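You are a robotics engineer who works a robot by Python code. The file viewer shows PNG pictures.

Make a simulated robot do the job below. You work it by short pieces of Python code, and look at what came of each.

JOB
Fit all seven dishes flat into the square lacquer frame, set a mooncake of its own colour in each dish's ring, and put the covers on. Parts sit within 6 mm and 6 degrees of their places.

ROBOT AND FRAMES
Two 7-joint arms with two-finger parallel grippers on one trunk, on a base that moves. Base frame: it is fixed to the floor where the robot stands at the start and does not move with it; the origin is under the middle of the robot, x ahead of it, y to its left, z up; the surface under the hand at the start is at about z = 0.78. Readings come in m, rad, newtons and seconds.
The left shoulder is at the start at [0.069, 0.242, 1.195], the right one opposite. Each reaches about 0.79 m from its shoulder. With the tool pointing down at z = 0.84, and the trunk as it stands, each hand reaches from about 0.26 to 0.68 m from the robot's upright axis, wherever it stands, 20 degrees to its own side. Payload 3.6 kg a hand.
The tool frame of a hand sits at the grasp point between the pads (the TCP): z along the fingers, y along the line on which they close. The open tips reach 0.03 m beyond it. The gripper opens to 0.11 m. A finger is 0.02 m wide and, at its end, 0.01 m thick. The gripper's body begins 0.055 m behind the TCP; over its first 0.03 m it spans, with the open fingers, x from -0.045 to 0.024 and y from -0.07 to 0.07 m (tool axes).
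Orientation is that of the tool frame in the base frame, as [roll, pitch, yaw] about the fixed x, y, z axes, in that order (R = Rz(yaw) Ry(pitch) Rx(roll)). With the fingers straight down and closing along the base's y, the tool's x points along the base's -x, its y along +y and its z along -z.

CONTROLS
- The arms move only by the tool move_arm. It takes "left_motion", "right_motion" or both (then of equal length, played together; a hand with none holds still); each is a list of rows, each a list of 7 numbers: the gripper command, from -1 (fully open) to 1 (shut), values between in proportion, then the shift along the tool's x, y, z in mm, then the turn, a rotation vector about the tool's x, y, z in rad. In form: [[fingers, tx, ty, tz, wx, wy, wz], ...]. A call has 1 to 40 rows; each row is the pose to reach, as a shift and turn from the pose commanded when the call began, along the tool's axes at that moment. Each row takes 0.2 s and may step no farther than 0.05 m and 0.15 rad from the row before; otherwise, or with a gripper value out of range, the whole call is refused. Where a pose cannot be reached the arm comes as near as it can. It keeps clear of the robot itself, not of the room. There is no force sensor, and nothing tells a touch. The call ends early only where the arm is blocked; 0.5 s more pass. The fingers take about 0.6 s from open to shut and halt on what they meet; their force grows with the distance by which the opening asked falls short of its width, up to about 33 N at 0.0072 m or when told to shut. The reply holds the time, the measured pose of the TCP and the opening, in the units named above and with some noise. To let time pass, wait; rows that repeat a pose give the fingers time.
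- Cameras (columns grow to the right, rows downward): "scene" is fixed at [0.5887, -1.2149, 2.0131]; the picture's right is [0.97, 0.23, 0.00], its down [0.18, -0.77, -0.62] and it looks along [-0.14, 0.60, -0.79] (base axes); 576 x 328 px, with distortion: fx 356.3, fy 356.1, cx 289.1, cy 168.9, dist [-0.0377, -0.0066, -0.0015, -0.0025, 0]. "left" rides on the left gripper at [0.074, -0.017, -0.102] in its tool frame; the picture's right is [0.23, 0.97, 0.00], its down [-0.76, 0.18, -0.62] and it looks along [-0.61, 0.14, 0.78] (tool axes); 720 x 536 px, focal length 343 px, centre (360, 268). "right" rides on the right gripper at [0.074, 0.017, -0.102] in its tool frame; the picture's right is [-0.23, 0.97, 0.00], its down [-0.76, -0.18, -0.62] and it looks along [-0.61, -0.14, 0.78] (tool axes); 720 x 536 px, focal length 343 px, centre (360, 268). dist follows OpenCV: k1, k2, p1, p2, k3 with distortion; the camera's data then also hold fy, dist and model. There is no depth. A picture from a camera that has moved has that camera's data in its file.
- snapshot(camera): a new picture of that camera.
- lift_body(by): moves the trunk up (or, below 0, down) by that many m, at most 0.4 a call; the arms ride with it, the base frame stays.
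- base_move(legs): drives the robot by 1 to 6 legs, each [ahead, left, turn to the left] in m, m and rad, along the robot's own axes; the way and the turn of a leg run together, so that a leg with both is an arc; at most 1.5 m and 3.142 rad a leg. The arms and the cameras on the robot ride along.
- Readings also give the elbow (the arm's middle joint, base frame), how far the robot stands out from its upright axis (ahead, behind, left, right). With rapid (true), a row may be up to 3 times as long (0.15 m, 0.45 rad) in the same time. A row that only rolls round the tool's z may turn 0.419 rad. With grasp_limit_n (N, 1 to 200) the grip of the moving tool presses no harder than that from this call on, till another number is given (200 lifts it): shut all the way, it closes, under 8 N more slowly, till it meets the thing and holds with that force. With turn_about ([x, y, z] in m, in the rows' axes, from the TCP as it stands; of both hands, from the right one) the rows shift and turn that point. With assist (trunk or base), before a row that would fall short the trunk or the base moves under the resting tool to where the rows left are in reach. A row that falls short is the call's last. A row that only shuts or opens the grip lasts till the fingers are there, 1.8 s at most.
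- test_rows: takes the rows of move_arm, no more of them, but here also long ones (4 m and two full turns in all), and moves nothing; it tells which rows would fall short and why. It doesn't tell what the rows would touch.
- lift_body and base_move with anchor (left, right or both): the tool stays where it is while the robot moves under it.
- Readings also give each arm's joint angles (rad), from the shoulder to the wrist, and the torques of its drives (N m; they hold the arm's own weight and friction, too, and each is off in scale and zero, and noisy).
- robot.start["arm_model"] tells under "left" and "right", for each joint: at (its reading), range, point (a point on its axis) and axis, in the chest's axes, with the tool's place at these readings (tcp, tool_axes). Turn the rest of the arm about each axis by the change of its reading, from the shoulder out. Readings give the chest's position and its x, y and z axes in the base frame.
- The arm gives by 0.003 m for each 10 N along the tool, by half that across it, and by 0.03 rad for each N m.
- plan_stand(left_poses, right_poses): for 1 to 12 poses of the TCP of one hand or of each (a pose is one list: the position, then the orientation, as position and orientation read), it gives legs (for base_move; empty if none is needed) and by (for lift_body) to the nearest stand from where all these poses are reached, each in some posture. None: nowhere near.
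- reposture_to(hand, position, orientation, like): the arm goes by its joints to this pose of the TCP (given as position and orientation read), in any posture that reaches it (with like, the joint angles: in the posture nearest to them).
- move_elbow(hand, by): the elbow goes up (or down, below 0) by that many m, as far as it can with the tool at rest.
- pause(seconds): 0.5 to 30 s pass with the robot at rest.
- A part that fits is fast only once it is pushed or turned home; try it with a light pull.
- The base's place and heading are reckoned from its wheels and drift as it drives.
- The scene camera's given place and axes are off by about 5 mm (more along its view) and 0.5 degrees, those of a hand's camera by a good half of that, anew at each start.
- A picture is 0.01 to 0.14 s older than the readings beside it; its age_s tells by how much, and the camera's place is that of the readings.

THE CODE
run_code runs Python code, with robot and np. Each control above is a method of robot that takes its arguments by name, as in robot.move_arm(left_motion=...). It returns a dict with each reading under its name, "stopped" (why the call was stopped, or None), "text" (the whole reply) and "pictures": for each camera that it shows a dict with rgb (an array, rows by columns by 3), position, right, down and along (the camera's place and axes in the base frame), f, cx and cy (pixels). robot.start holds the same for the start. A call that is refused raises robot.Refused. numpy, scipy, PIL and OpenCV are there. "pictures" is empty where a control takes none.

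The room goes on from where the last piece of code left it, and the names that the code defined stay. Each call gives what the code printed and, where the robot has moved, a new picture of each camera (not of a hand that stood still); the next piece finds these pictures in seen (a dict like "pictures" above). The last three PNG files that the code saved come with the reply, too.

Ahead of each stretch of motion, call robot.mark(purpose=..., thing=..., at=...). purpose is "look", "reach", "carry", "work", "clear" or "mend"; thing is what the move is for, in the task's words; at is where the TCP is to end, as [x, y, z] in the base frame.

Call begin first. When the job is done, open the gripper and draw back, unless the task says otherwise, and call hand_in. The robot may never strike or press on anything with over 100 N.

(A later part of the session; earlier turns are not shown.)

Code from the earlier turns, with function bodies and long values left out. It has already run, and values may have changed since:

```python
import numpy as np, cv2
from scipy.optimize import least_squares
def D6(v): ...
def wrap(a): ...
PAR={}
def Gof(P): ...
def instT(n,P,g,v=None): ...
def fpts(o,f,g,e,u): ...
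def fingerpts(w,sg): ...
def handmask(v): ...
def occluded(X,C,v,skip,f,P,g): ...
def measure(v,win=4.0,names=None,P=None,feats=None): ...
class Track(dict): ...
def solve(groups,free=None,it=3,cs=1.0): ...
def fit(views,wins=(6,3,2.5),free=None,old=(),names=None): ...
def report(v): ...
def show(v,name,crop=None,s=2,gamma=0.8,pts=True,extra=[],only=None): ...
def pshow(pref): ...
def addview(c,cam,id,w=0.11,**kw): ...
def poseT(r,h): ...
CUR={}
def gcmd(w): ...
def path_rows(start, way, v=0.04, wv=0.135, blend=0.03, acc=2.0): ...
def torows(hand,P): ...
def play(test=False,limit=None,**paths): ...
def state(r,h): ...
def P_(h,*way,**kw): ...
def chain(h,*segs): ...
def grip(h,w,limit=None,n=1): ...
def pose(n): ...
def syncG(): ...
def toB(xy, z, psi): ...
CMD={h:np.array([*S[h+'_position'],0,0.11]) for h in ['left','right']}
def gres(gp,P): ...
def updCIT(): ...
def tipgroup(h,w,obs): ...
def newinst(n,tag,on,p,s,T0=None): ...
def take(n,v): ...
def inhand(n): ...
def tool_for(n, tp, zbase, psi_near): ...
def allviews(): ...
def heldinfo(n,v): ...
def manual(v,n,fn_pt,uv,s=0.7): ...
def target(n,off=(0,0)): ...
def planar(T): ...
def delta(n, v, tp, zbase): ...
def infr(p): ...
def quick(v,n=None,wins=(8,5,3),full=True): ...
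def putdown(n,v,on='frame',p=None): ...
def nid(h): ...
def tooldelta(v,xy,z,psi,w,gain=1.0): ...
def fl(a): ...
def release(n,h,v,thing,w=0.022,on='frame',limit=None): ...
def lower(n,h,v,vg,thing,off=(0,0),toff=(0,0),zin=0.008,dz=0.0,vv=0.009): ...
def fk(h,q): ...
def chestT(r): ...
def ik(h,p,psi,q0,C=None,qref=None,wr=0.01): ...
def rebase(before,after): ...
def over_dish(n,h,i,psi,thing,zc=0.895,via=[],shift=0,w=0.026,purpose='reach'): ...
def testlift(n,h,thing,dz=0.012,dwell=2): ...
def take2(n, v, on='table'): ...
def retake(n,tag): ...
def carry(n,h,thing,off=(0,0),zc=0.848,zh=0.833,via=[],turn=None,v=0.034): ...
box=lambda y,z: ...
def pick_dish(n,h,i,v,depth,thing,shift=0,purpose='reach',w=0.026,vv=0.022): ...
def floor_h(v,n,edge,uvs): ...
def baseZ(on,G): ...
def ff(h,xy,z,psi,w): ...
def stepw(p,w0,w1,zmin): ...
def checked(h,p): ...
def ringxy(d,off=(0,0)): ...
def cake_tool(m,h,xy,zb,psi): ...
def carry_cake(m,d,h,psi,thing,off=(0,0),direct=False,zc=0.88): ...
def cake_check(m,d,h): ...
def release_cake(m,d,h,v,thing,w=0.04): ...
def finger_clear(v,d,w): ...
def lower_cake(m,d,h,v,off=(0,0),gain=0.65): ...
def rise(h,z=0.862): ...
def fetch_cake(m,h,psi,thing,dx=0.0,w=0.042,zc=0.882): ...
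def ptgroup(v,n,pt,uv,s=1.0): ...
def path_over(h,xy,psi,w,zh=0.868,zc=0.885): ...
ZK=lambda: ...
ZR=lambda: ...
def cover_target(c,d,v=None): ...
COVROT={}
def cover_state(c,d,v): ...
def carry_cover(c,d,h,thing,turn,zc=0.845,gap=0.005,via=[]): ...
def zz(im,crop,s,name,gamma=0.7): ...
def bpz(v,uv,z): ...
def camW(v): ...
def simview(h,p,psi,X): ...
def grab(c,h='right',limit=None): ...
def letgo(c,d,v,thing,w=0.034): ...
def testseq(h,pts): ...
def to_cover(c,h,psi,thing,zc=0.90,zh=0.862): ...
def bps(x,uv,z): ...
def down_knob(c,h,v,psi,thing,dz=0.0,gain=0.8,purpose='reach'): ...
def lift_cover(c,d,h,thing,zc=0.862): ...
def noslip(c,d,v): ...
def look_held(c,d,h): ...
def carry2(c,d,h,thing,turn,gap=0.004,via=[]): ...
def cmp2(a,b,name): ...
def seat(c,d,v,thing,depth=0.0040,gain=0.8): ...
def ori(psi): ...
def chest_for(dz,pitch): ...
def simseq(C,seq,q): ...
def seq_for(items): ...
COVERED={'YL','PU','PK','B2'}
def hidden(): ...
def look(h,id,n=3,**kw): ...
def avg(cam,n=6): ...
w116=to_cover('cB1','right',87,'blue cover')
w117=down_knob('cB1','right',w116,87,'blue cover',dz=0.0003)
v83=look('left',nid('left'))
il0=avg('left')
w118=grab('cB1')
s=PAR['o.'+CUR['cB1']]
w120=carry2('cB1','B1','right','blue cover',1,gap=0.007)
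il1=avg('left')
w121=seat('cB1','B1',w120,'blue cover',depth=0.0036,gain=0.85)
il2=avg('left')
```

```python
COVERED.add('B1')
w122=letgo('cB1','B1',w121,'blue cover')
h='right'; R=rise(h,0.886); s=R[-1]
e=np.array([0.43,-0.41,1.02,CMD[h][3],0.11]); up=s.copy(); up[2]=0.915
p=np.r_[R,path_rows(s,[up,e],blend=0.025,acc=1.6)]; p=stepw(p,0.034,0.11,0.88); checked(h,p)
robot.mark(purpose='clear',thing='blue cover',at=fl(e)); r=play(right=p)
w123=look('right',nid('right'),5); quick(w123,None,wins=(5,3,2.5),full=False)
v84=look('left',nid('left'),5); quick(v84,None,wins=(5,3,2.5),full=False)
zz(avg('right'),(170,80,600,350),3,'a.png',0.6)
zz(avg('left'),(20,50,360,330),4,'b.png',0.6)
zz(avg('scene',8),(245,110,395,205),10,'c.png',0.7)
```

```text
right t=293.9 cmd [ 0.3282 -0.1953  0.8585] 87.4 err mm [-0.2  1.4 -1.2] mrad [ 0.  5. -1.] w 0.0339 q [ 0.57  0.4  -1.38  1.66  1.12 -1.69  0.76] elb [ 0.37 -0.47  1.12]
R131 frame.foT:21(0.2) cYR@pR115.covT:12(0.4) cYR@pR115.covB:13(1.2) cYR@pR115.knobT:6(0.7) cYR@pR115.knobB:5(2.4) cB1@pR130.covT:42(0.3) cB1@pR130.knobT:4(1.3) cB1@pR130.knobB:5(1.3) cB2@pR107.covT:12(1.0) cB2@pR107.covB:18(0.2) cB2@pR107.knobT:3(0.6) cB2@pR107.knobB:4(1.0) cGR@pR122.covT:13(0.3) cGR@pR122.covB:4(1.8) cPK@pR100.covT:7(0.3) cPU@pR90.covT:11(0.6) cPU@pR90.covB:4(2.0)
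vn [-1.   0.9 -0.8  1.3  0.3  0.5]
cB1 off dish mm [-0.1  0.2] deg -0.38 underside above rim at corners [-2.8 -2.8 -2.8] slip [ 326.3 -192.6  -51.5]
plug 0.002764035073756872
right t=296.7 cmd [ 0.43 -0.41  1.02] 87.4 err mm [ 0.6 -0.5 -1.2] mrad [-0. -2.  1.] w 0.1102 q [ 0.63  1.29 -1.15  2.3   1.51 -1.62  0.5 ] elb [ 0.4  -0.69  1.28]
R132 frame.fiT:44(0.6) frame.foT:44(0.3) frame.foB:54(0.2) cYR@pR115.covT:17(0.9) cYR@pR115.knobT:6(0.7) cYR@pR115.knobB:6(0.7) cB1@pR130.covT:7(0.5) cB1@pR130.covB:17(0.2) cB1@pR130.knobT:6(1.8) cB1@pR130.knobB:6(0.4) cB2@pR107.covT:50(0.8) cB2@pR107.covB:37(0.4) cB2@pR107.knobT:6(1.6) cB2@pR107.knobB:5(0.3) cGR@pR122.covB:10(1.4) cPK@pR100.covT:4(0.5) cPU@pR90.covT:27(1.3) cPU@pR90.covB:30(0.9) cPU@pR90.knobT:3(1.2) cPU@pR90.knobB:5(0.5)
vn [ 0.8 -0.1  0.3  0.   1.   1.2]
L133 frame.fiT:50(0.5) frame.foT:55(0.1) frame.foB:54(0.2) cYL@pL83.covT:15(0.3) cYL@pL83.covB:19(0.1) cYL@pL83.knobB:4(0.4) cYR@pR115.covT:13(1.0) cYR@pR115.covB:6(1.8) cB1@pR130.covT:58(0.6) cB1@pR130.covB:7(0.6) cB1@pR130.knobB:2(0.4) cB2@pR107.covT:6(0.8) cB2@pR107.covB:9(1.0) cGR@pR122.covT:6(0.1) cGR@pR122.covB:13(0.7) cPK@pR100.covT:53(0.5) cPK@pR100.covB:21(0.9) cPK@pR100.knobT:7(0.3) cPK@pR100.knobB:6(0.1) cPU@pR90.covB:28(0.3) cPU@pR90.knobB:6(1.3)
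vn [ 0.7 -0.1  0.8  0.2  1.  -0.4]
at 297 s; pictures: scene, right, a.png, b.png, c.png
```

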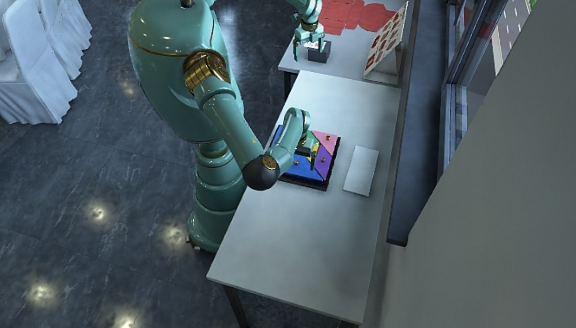

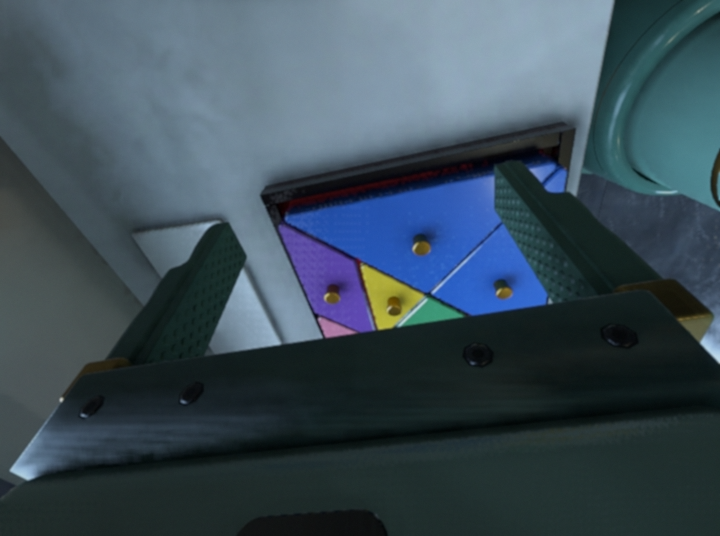

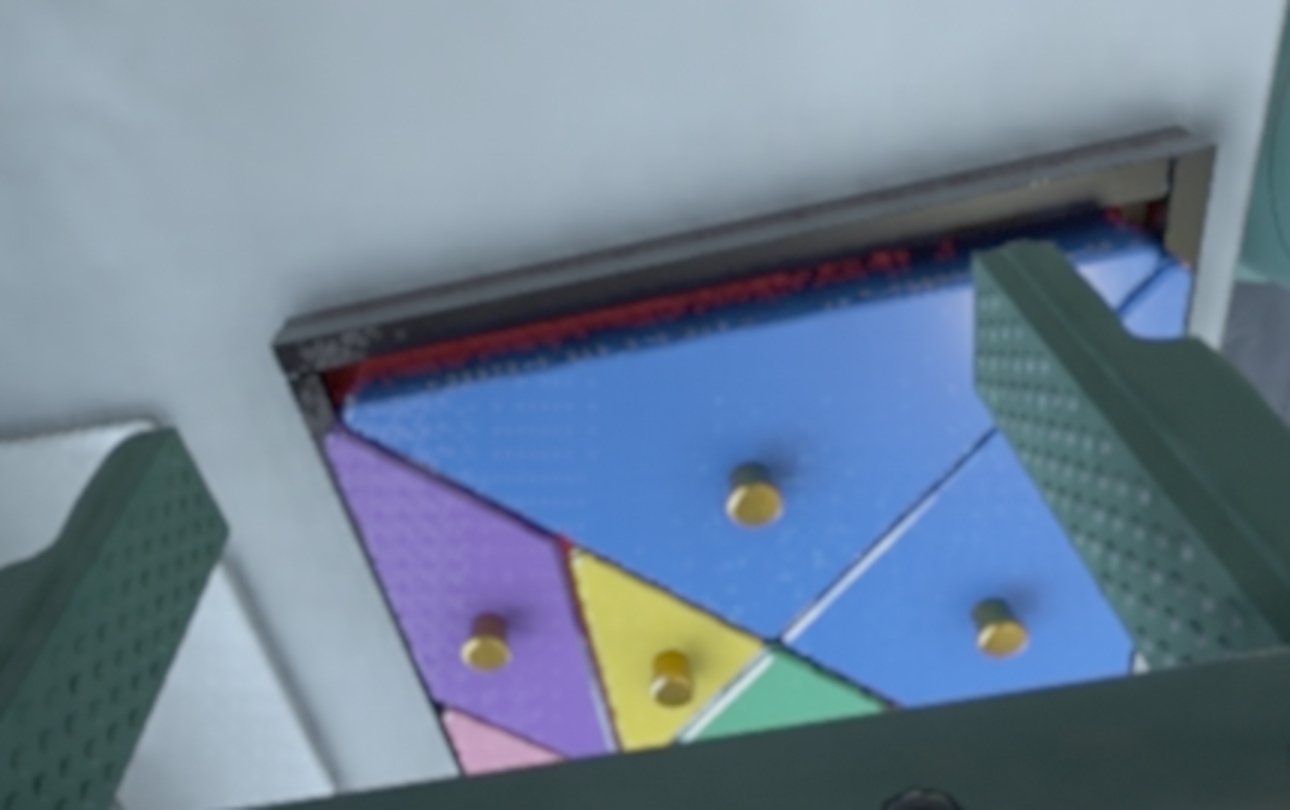

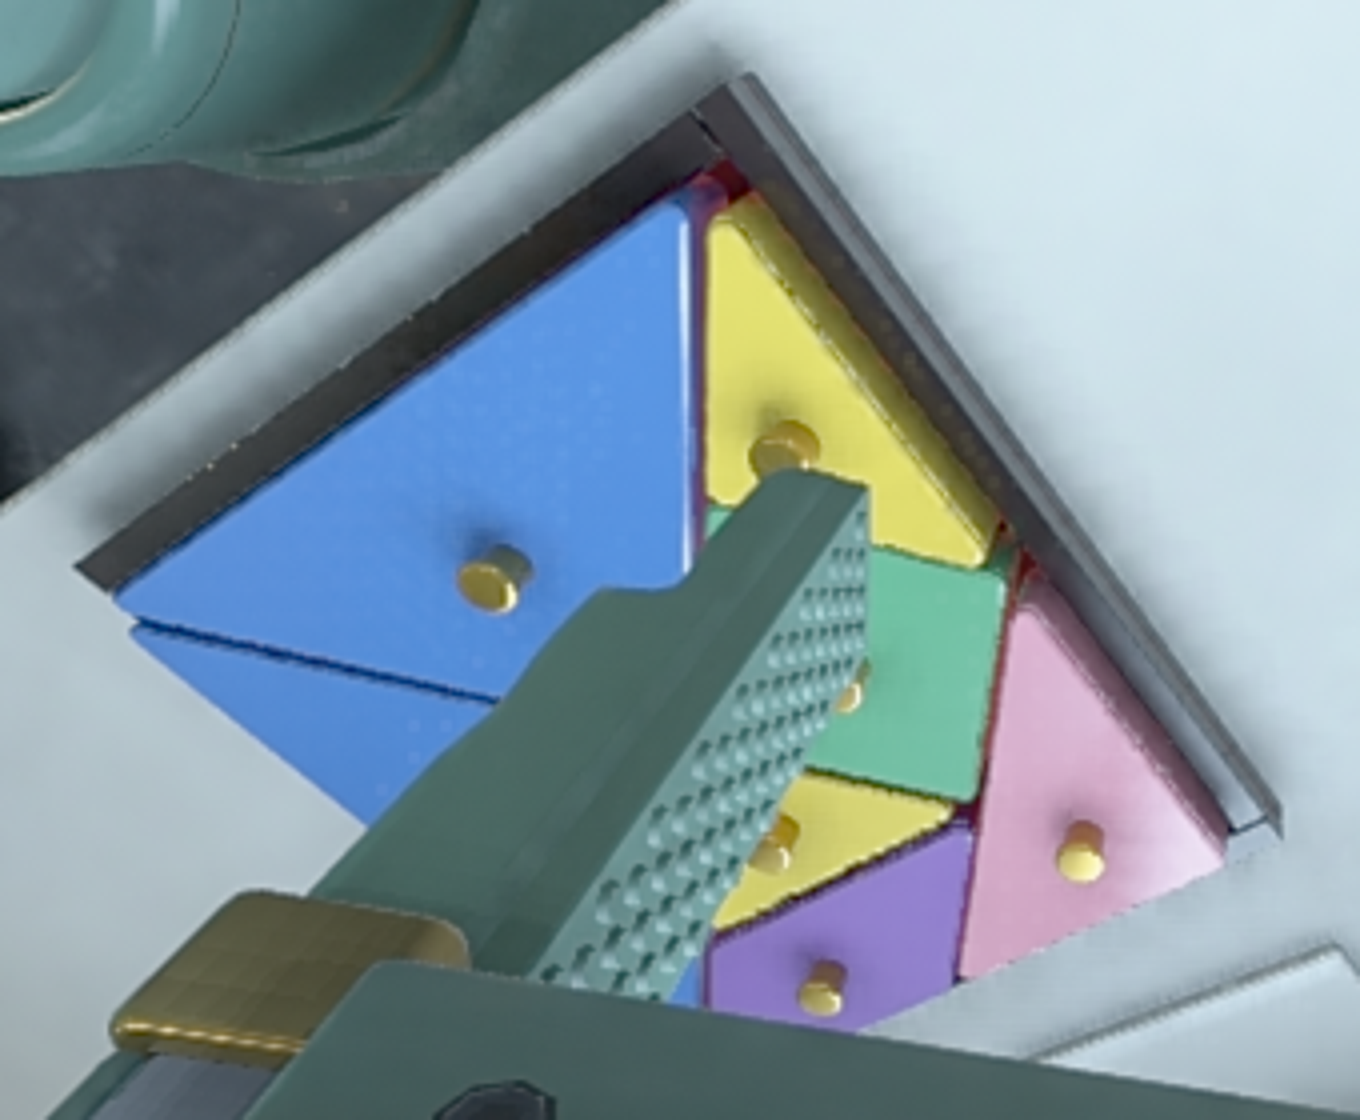

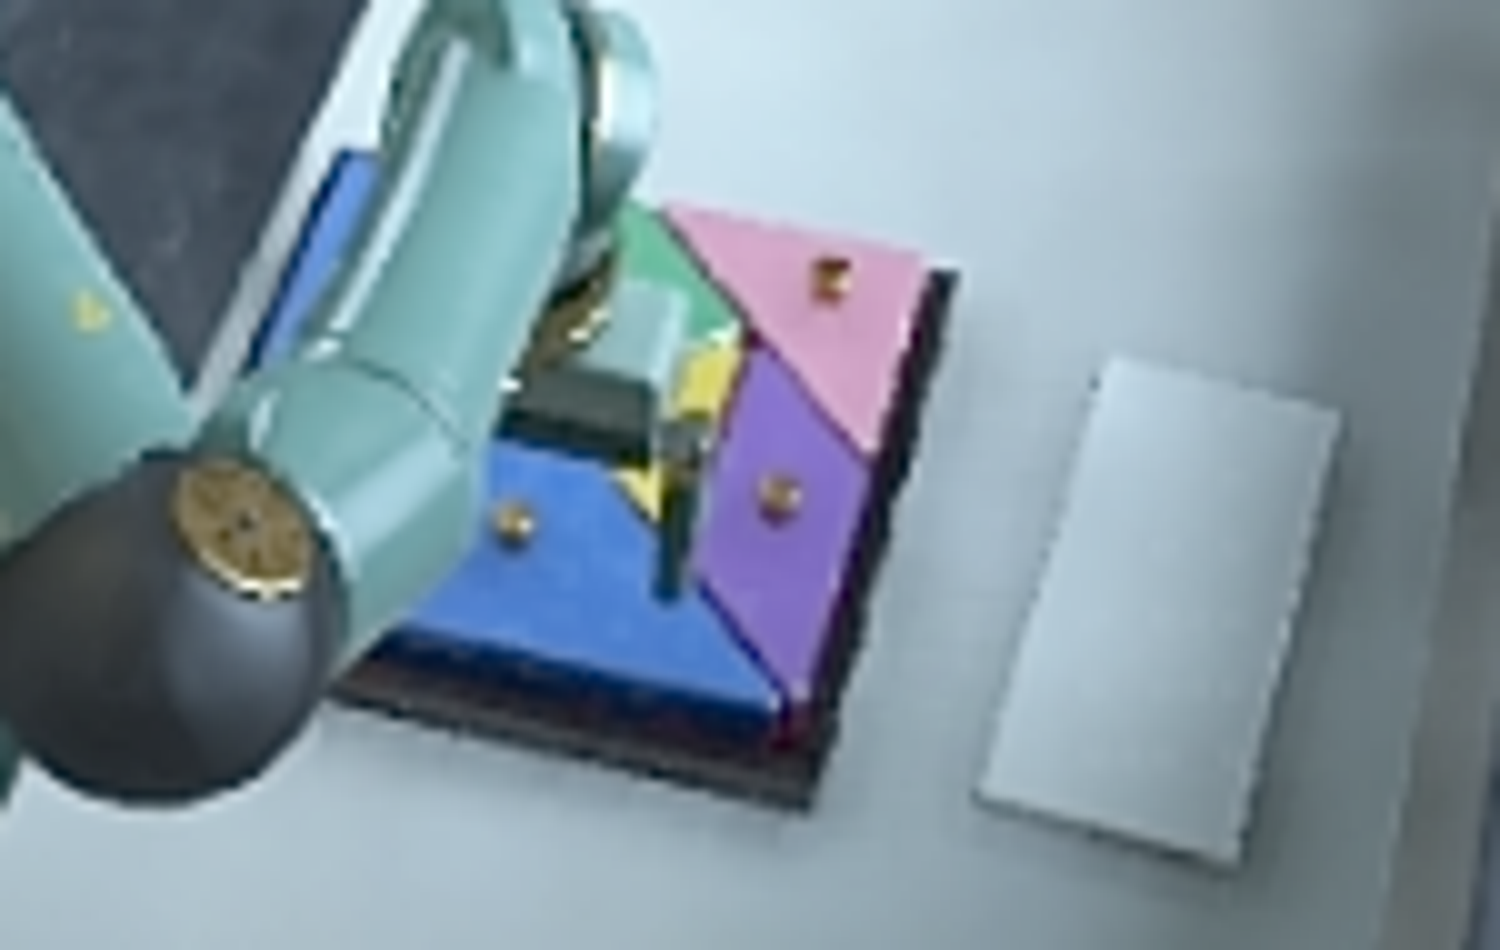

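```python
_instT=instT; EX={}
def instT(n,P,g,v=None):
    T=_instT(n,P,g,v)
    return T@D6(EX[n]) if n in EX else T
try:
    for c,d in (('cB1','B1'),('cB2','B2'),('cPK','PK'),('cPU','PU'),('cGR','GR'),('cYL','YL'),('cYR','YR')):
        n=CUR[c]; gs=[g for v in allviews() for g in v.get('gr',[]) if g['n']==n]
        def f(x):
            EX[n]=x; return np.r_[np.concatenate([np.ravel(gres(g,PAR)) for g in gs]),x/np.array([.01,.01,.01,.1,.1,.1])]
        s=least_squares(f,np.zeros(6),x_scale=[1e-3]*3+[1e-2]*3,loss='soft_l1'); EX[n]=s.x
        T=instT(n,PAR,Gof(PAR)); q=planar(T); p=cover_target(c,d); tg=target(d).copy(); tg[2]+=COVROT.get(c,0)
        print(c,'views',len({g['v']['id'] if isinstance(g['v'],dict) else g['v'] for g in gs}),'off dish mm',((q[:2]-p[:2])*1000).round(1),'deg %.1f'%np.degrees(wrap(q[2]-p[2])),'| base vs rim %.1f mm'%((T[2,3]-ZR())*1000),'tilt %.1f deg'%np.degrees(np.arccos(T[2,2])),'| off nominal',((q[:2]-tg[:2])*1000).round(1),'%.1f deg'%np.degrees(wrap(q[2]-tg[2])))
        EX.pop(n)
finally:
    instT=_instT
print('frame',pose('frame').round(4),np.degrees(pose('frame')[2]).round(2))
for d in ('B1','B2','PK','PU','GR','YL','YR'): print(d,((pose(d)-target(d))[:2]*1000).round(1),np.degrees(wrap(pose(d)[2]-target(d)[2])).round(1))
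s0=robot.start['pictures']['scene']['rgb'].astype(float); s1=avg('scene',4)
zz(np.concatenate([s0[:,150:450],s1[:,150:450]],1),(0,0,600,328),3,'a.png',0.75)
```

```text
Traceback (most recent call last):
  File "code114", line 7, in <module>
    n=CUR[c]; gs=[g for v in allviews() for g in v.get('gr',[]) if g['n']==n]
                                                                   ~^^^^^
KeyError: 'n'
at 297 s; pictures: none, as the robot has not moved
```

```python
_instT=instT; EX={}
def instT(n,P,g,v=None):
    T=_instT(n,P,g,v)
    return T@D6(EX[n]) if n in EX else T
try:
    for c,d in (('cB1','B1'),('cB2','B2'),('cPK','PK'),('cPU','PU'),('cGR','GR'),('cYL','YL'),('cYR','YR')):
        n=CUR[c]; gs=[g for v in allviews() for g in v.get('gr',[]) if g.get('n')==n]
        def f(x):
            EX[n]=x; return np.r_[np.concatenate([np.ravel(gres(g,PAR)) for g in gs]),x/np.array([.01,.01,.01,.1,.1,.1])]
        s=least_squares(f,np.zeros(6),x_scale=[1e-3]*3+[1e-2]*3,loss='soft_l1'); EX[n]=s.x
        T=instT(n,PAR,Gof(PAR)); q=planar(T); p=cover_target(c,d); tg=np.array(target(d)).copy(); tg[2]+=COVROT.get(c,0)
        print(c,'views',len({g['v']['id'] if isinstance(g['v'],dict) else g['v'] for g in gs}),'off dish mm',((q[:2]-p[:2])*1000).round(1),'deg %.1f'%np.degrees(wrap(q[2]-p[2])),'| base vs rim %.1f mm'%((T[2,3]-ZR())*1000),'tilt %.1f deg'%np.degrees(np.arccos(T[2,2])),'| off nominal',((q[:2]-tg[:2])*1000).round(1),'%.1f deg'%np.degrees(wrap(q[2]-tg[2])))
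        EX.pop(n)
finally:
    instT=_instT
print('frame',pose('frame').round(4),np.degrees(pose('frame')[2]).round(2))
for d in ('B1','B2','PK','PU','GR','YL','YR'): print(d,((pose(d)-target(d))[:2]*1000).round(1),np.degrees(wrap(pose(d)[2]-target(d)[2])).round(1))
s0=robot.start['pictures']['scene']['rgb'].astype(float); s1=avg('scene',4)
zz(np.concatenate([s0[:,150:450],s1[:,150:450]],1),(0,0,600,328),3,'a.png',0.75)
```

```text
cB1 views 3 off dish mm [-0.4 -0.1] deg -0.4 | base vs rim -2.9 mm tilt 0.5 deg | off nominal [-0.6 -0.1] -0.2 deg
cB2 views 12 off dish mm [-0.6 -0.2] deg -0.1 | base vs rim -2.9 mm tilt 0.0 deg | off nominal [-0.2  1.8] 0.0 deg
cPK views 17 off dish mm [-0.3  0.2] deg 0.0 | base vs rim -2.9 mm tilt 0.3 deg | off nominal [0.3 0.3] 0.2 deg
cPU views 19 off dish mm [-1.2  0.7] deg 0.3 | base vs rim -2.7 mm tilt 1.4 deg | off nominal [-0.6  1.9] 0.0 deg
cGR views 7 off dish mm [ 0.1 -0.1] deg -0.3 | base vs rim -3.3 mm tilt 1.2 deg | off nominal [-0.3  0.7] -0.4 deg
cYL views 11 off dish mm [-0.1 -0.5] deg -0.1 | base vs rim -2.7 mm tilt 1.2 deg | off nominal [ 1.3 -1. ] -0.5 deg
cYR views 10 off dish mm [-0.6 -0.3] deg -1.6 | base vs rim -3.5 mm tilt 1.7 deg | off nominal [-0.2  0.1] -1.7 deg
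frame [ 0.4064 -0.1965 -0.0472] -2.7
B1 [-0.2  0. ] 0.1
B2 [0.4 2. ] 0.1
PK [0.6 0.1] 0.1
PU [0.6 1.1] -0.3
GR [-0.4  0.8] -0.1
YL [ 1.5 -0.5] -0.4
YR [0.4 0.4] -0.2
at 297 s; pictures: a.png
```

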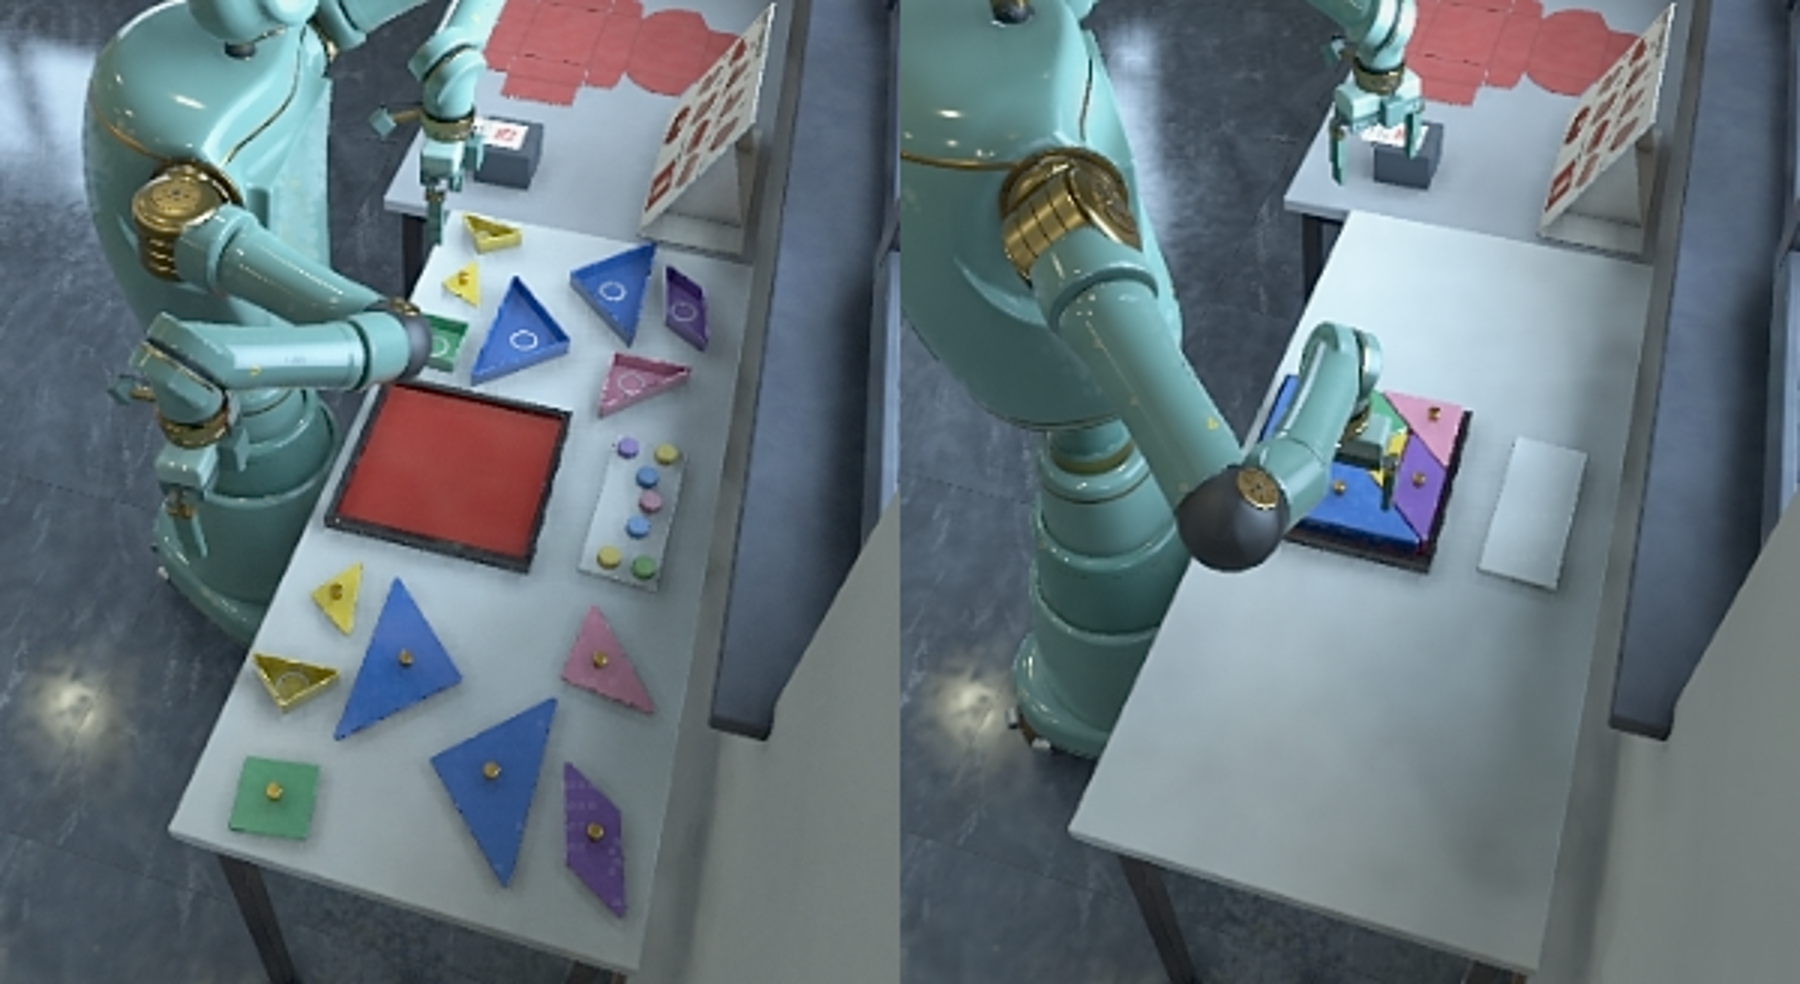

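Request:
hand_in()

```text
Handed in.
```

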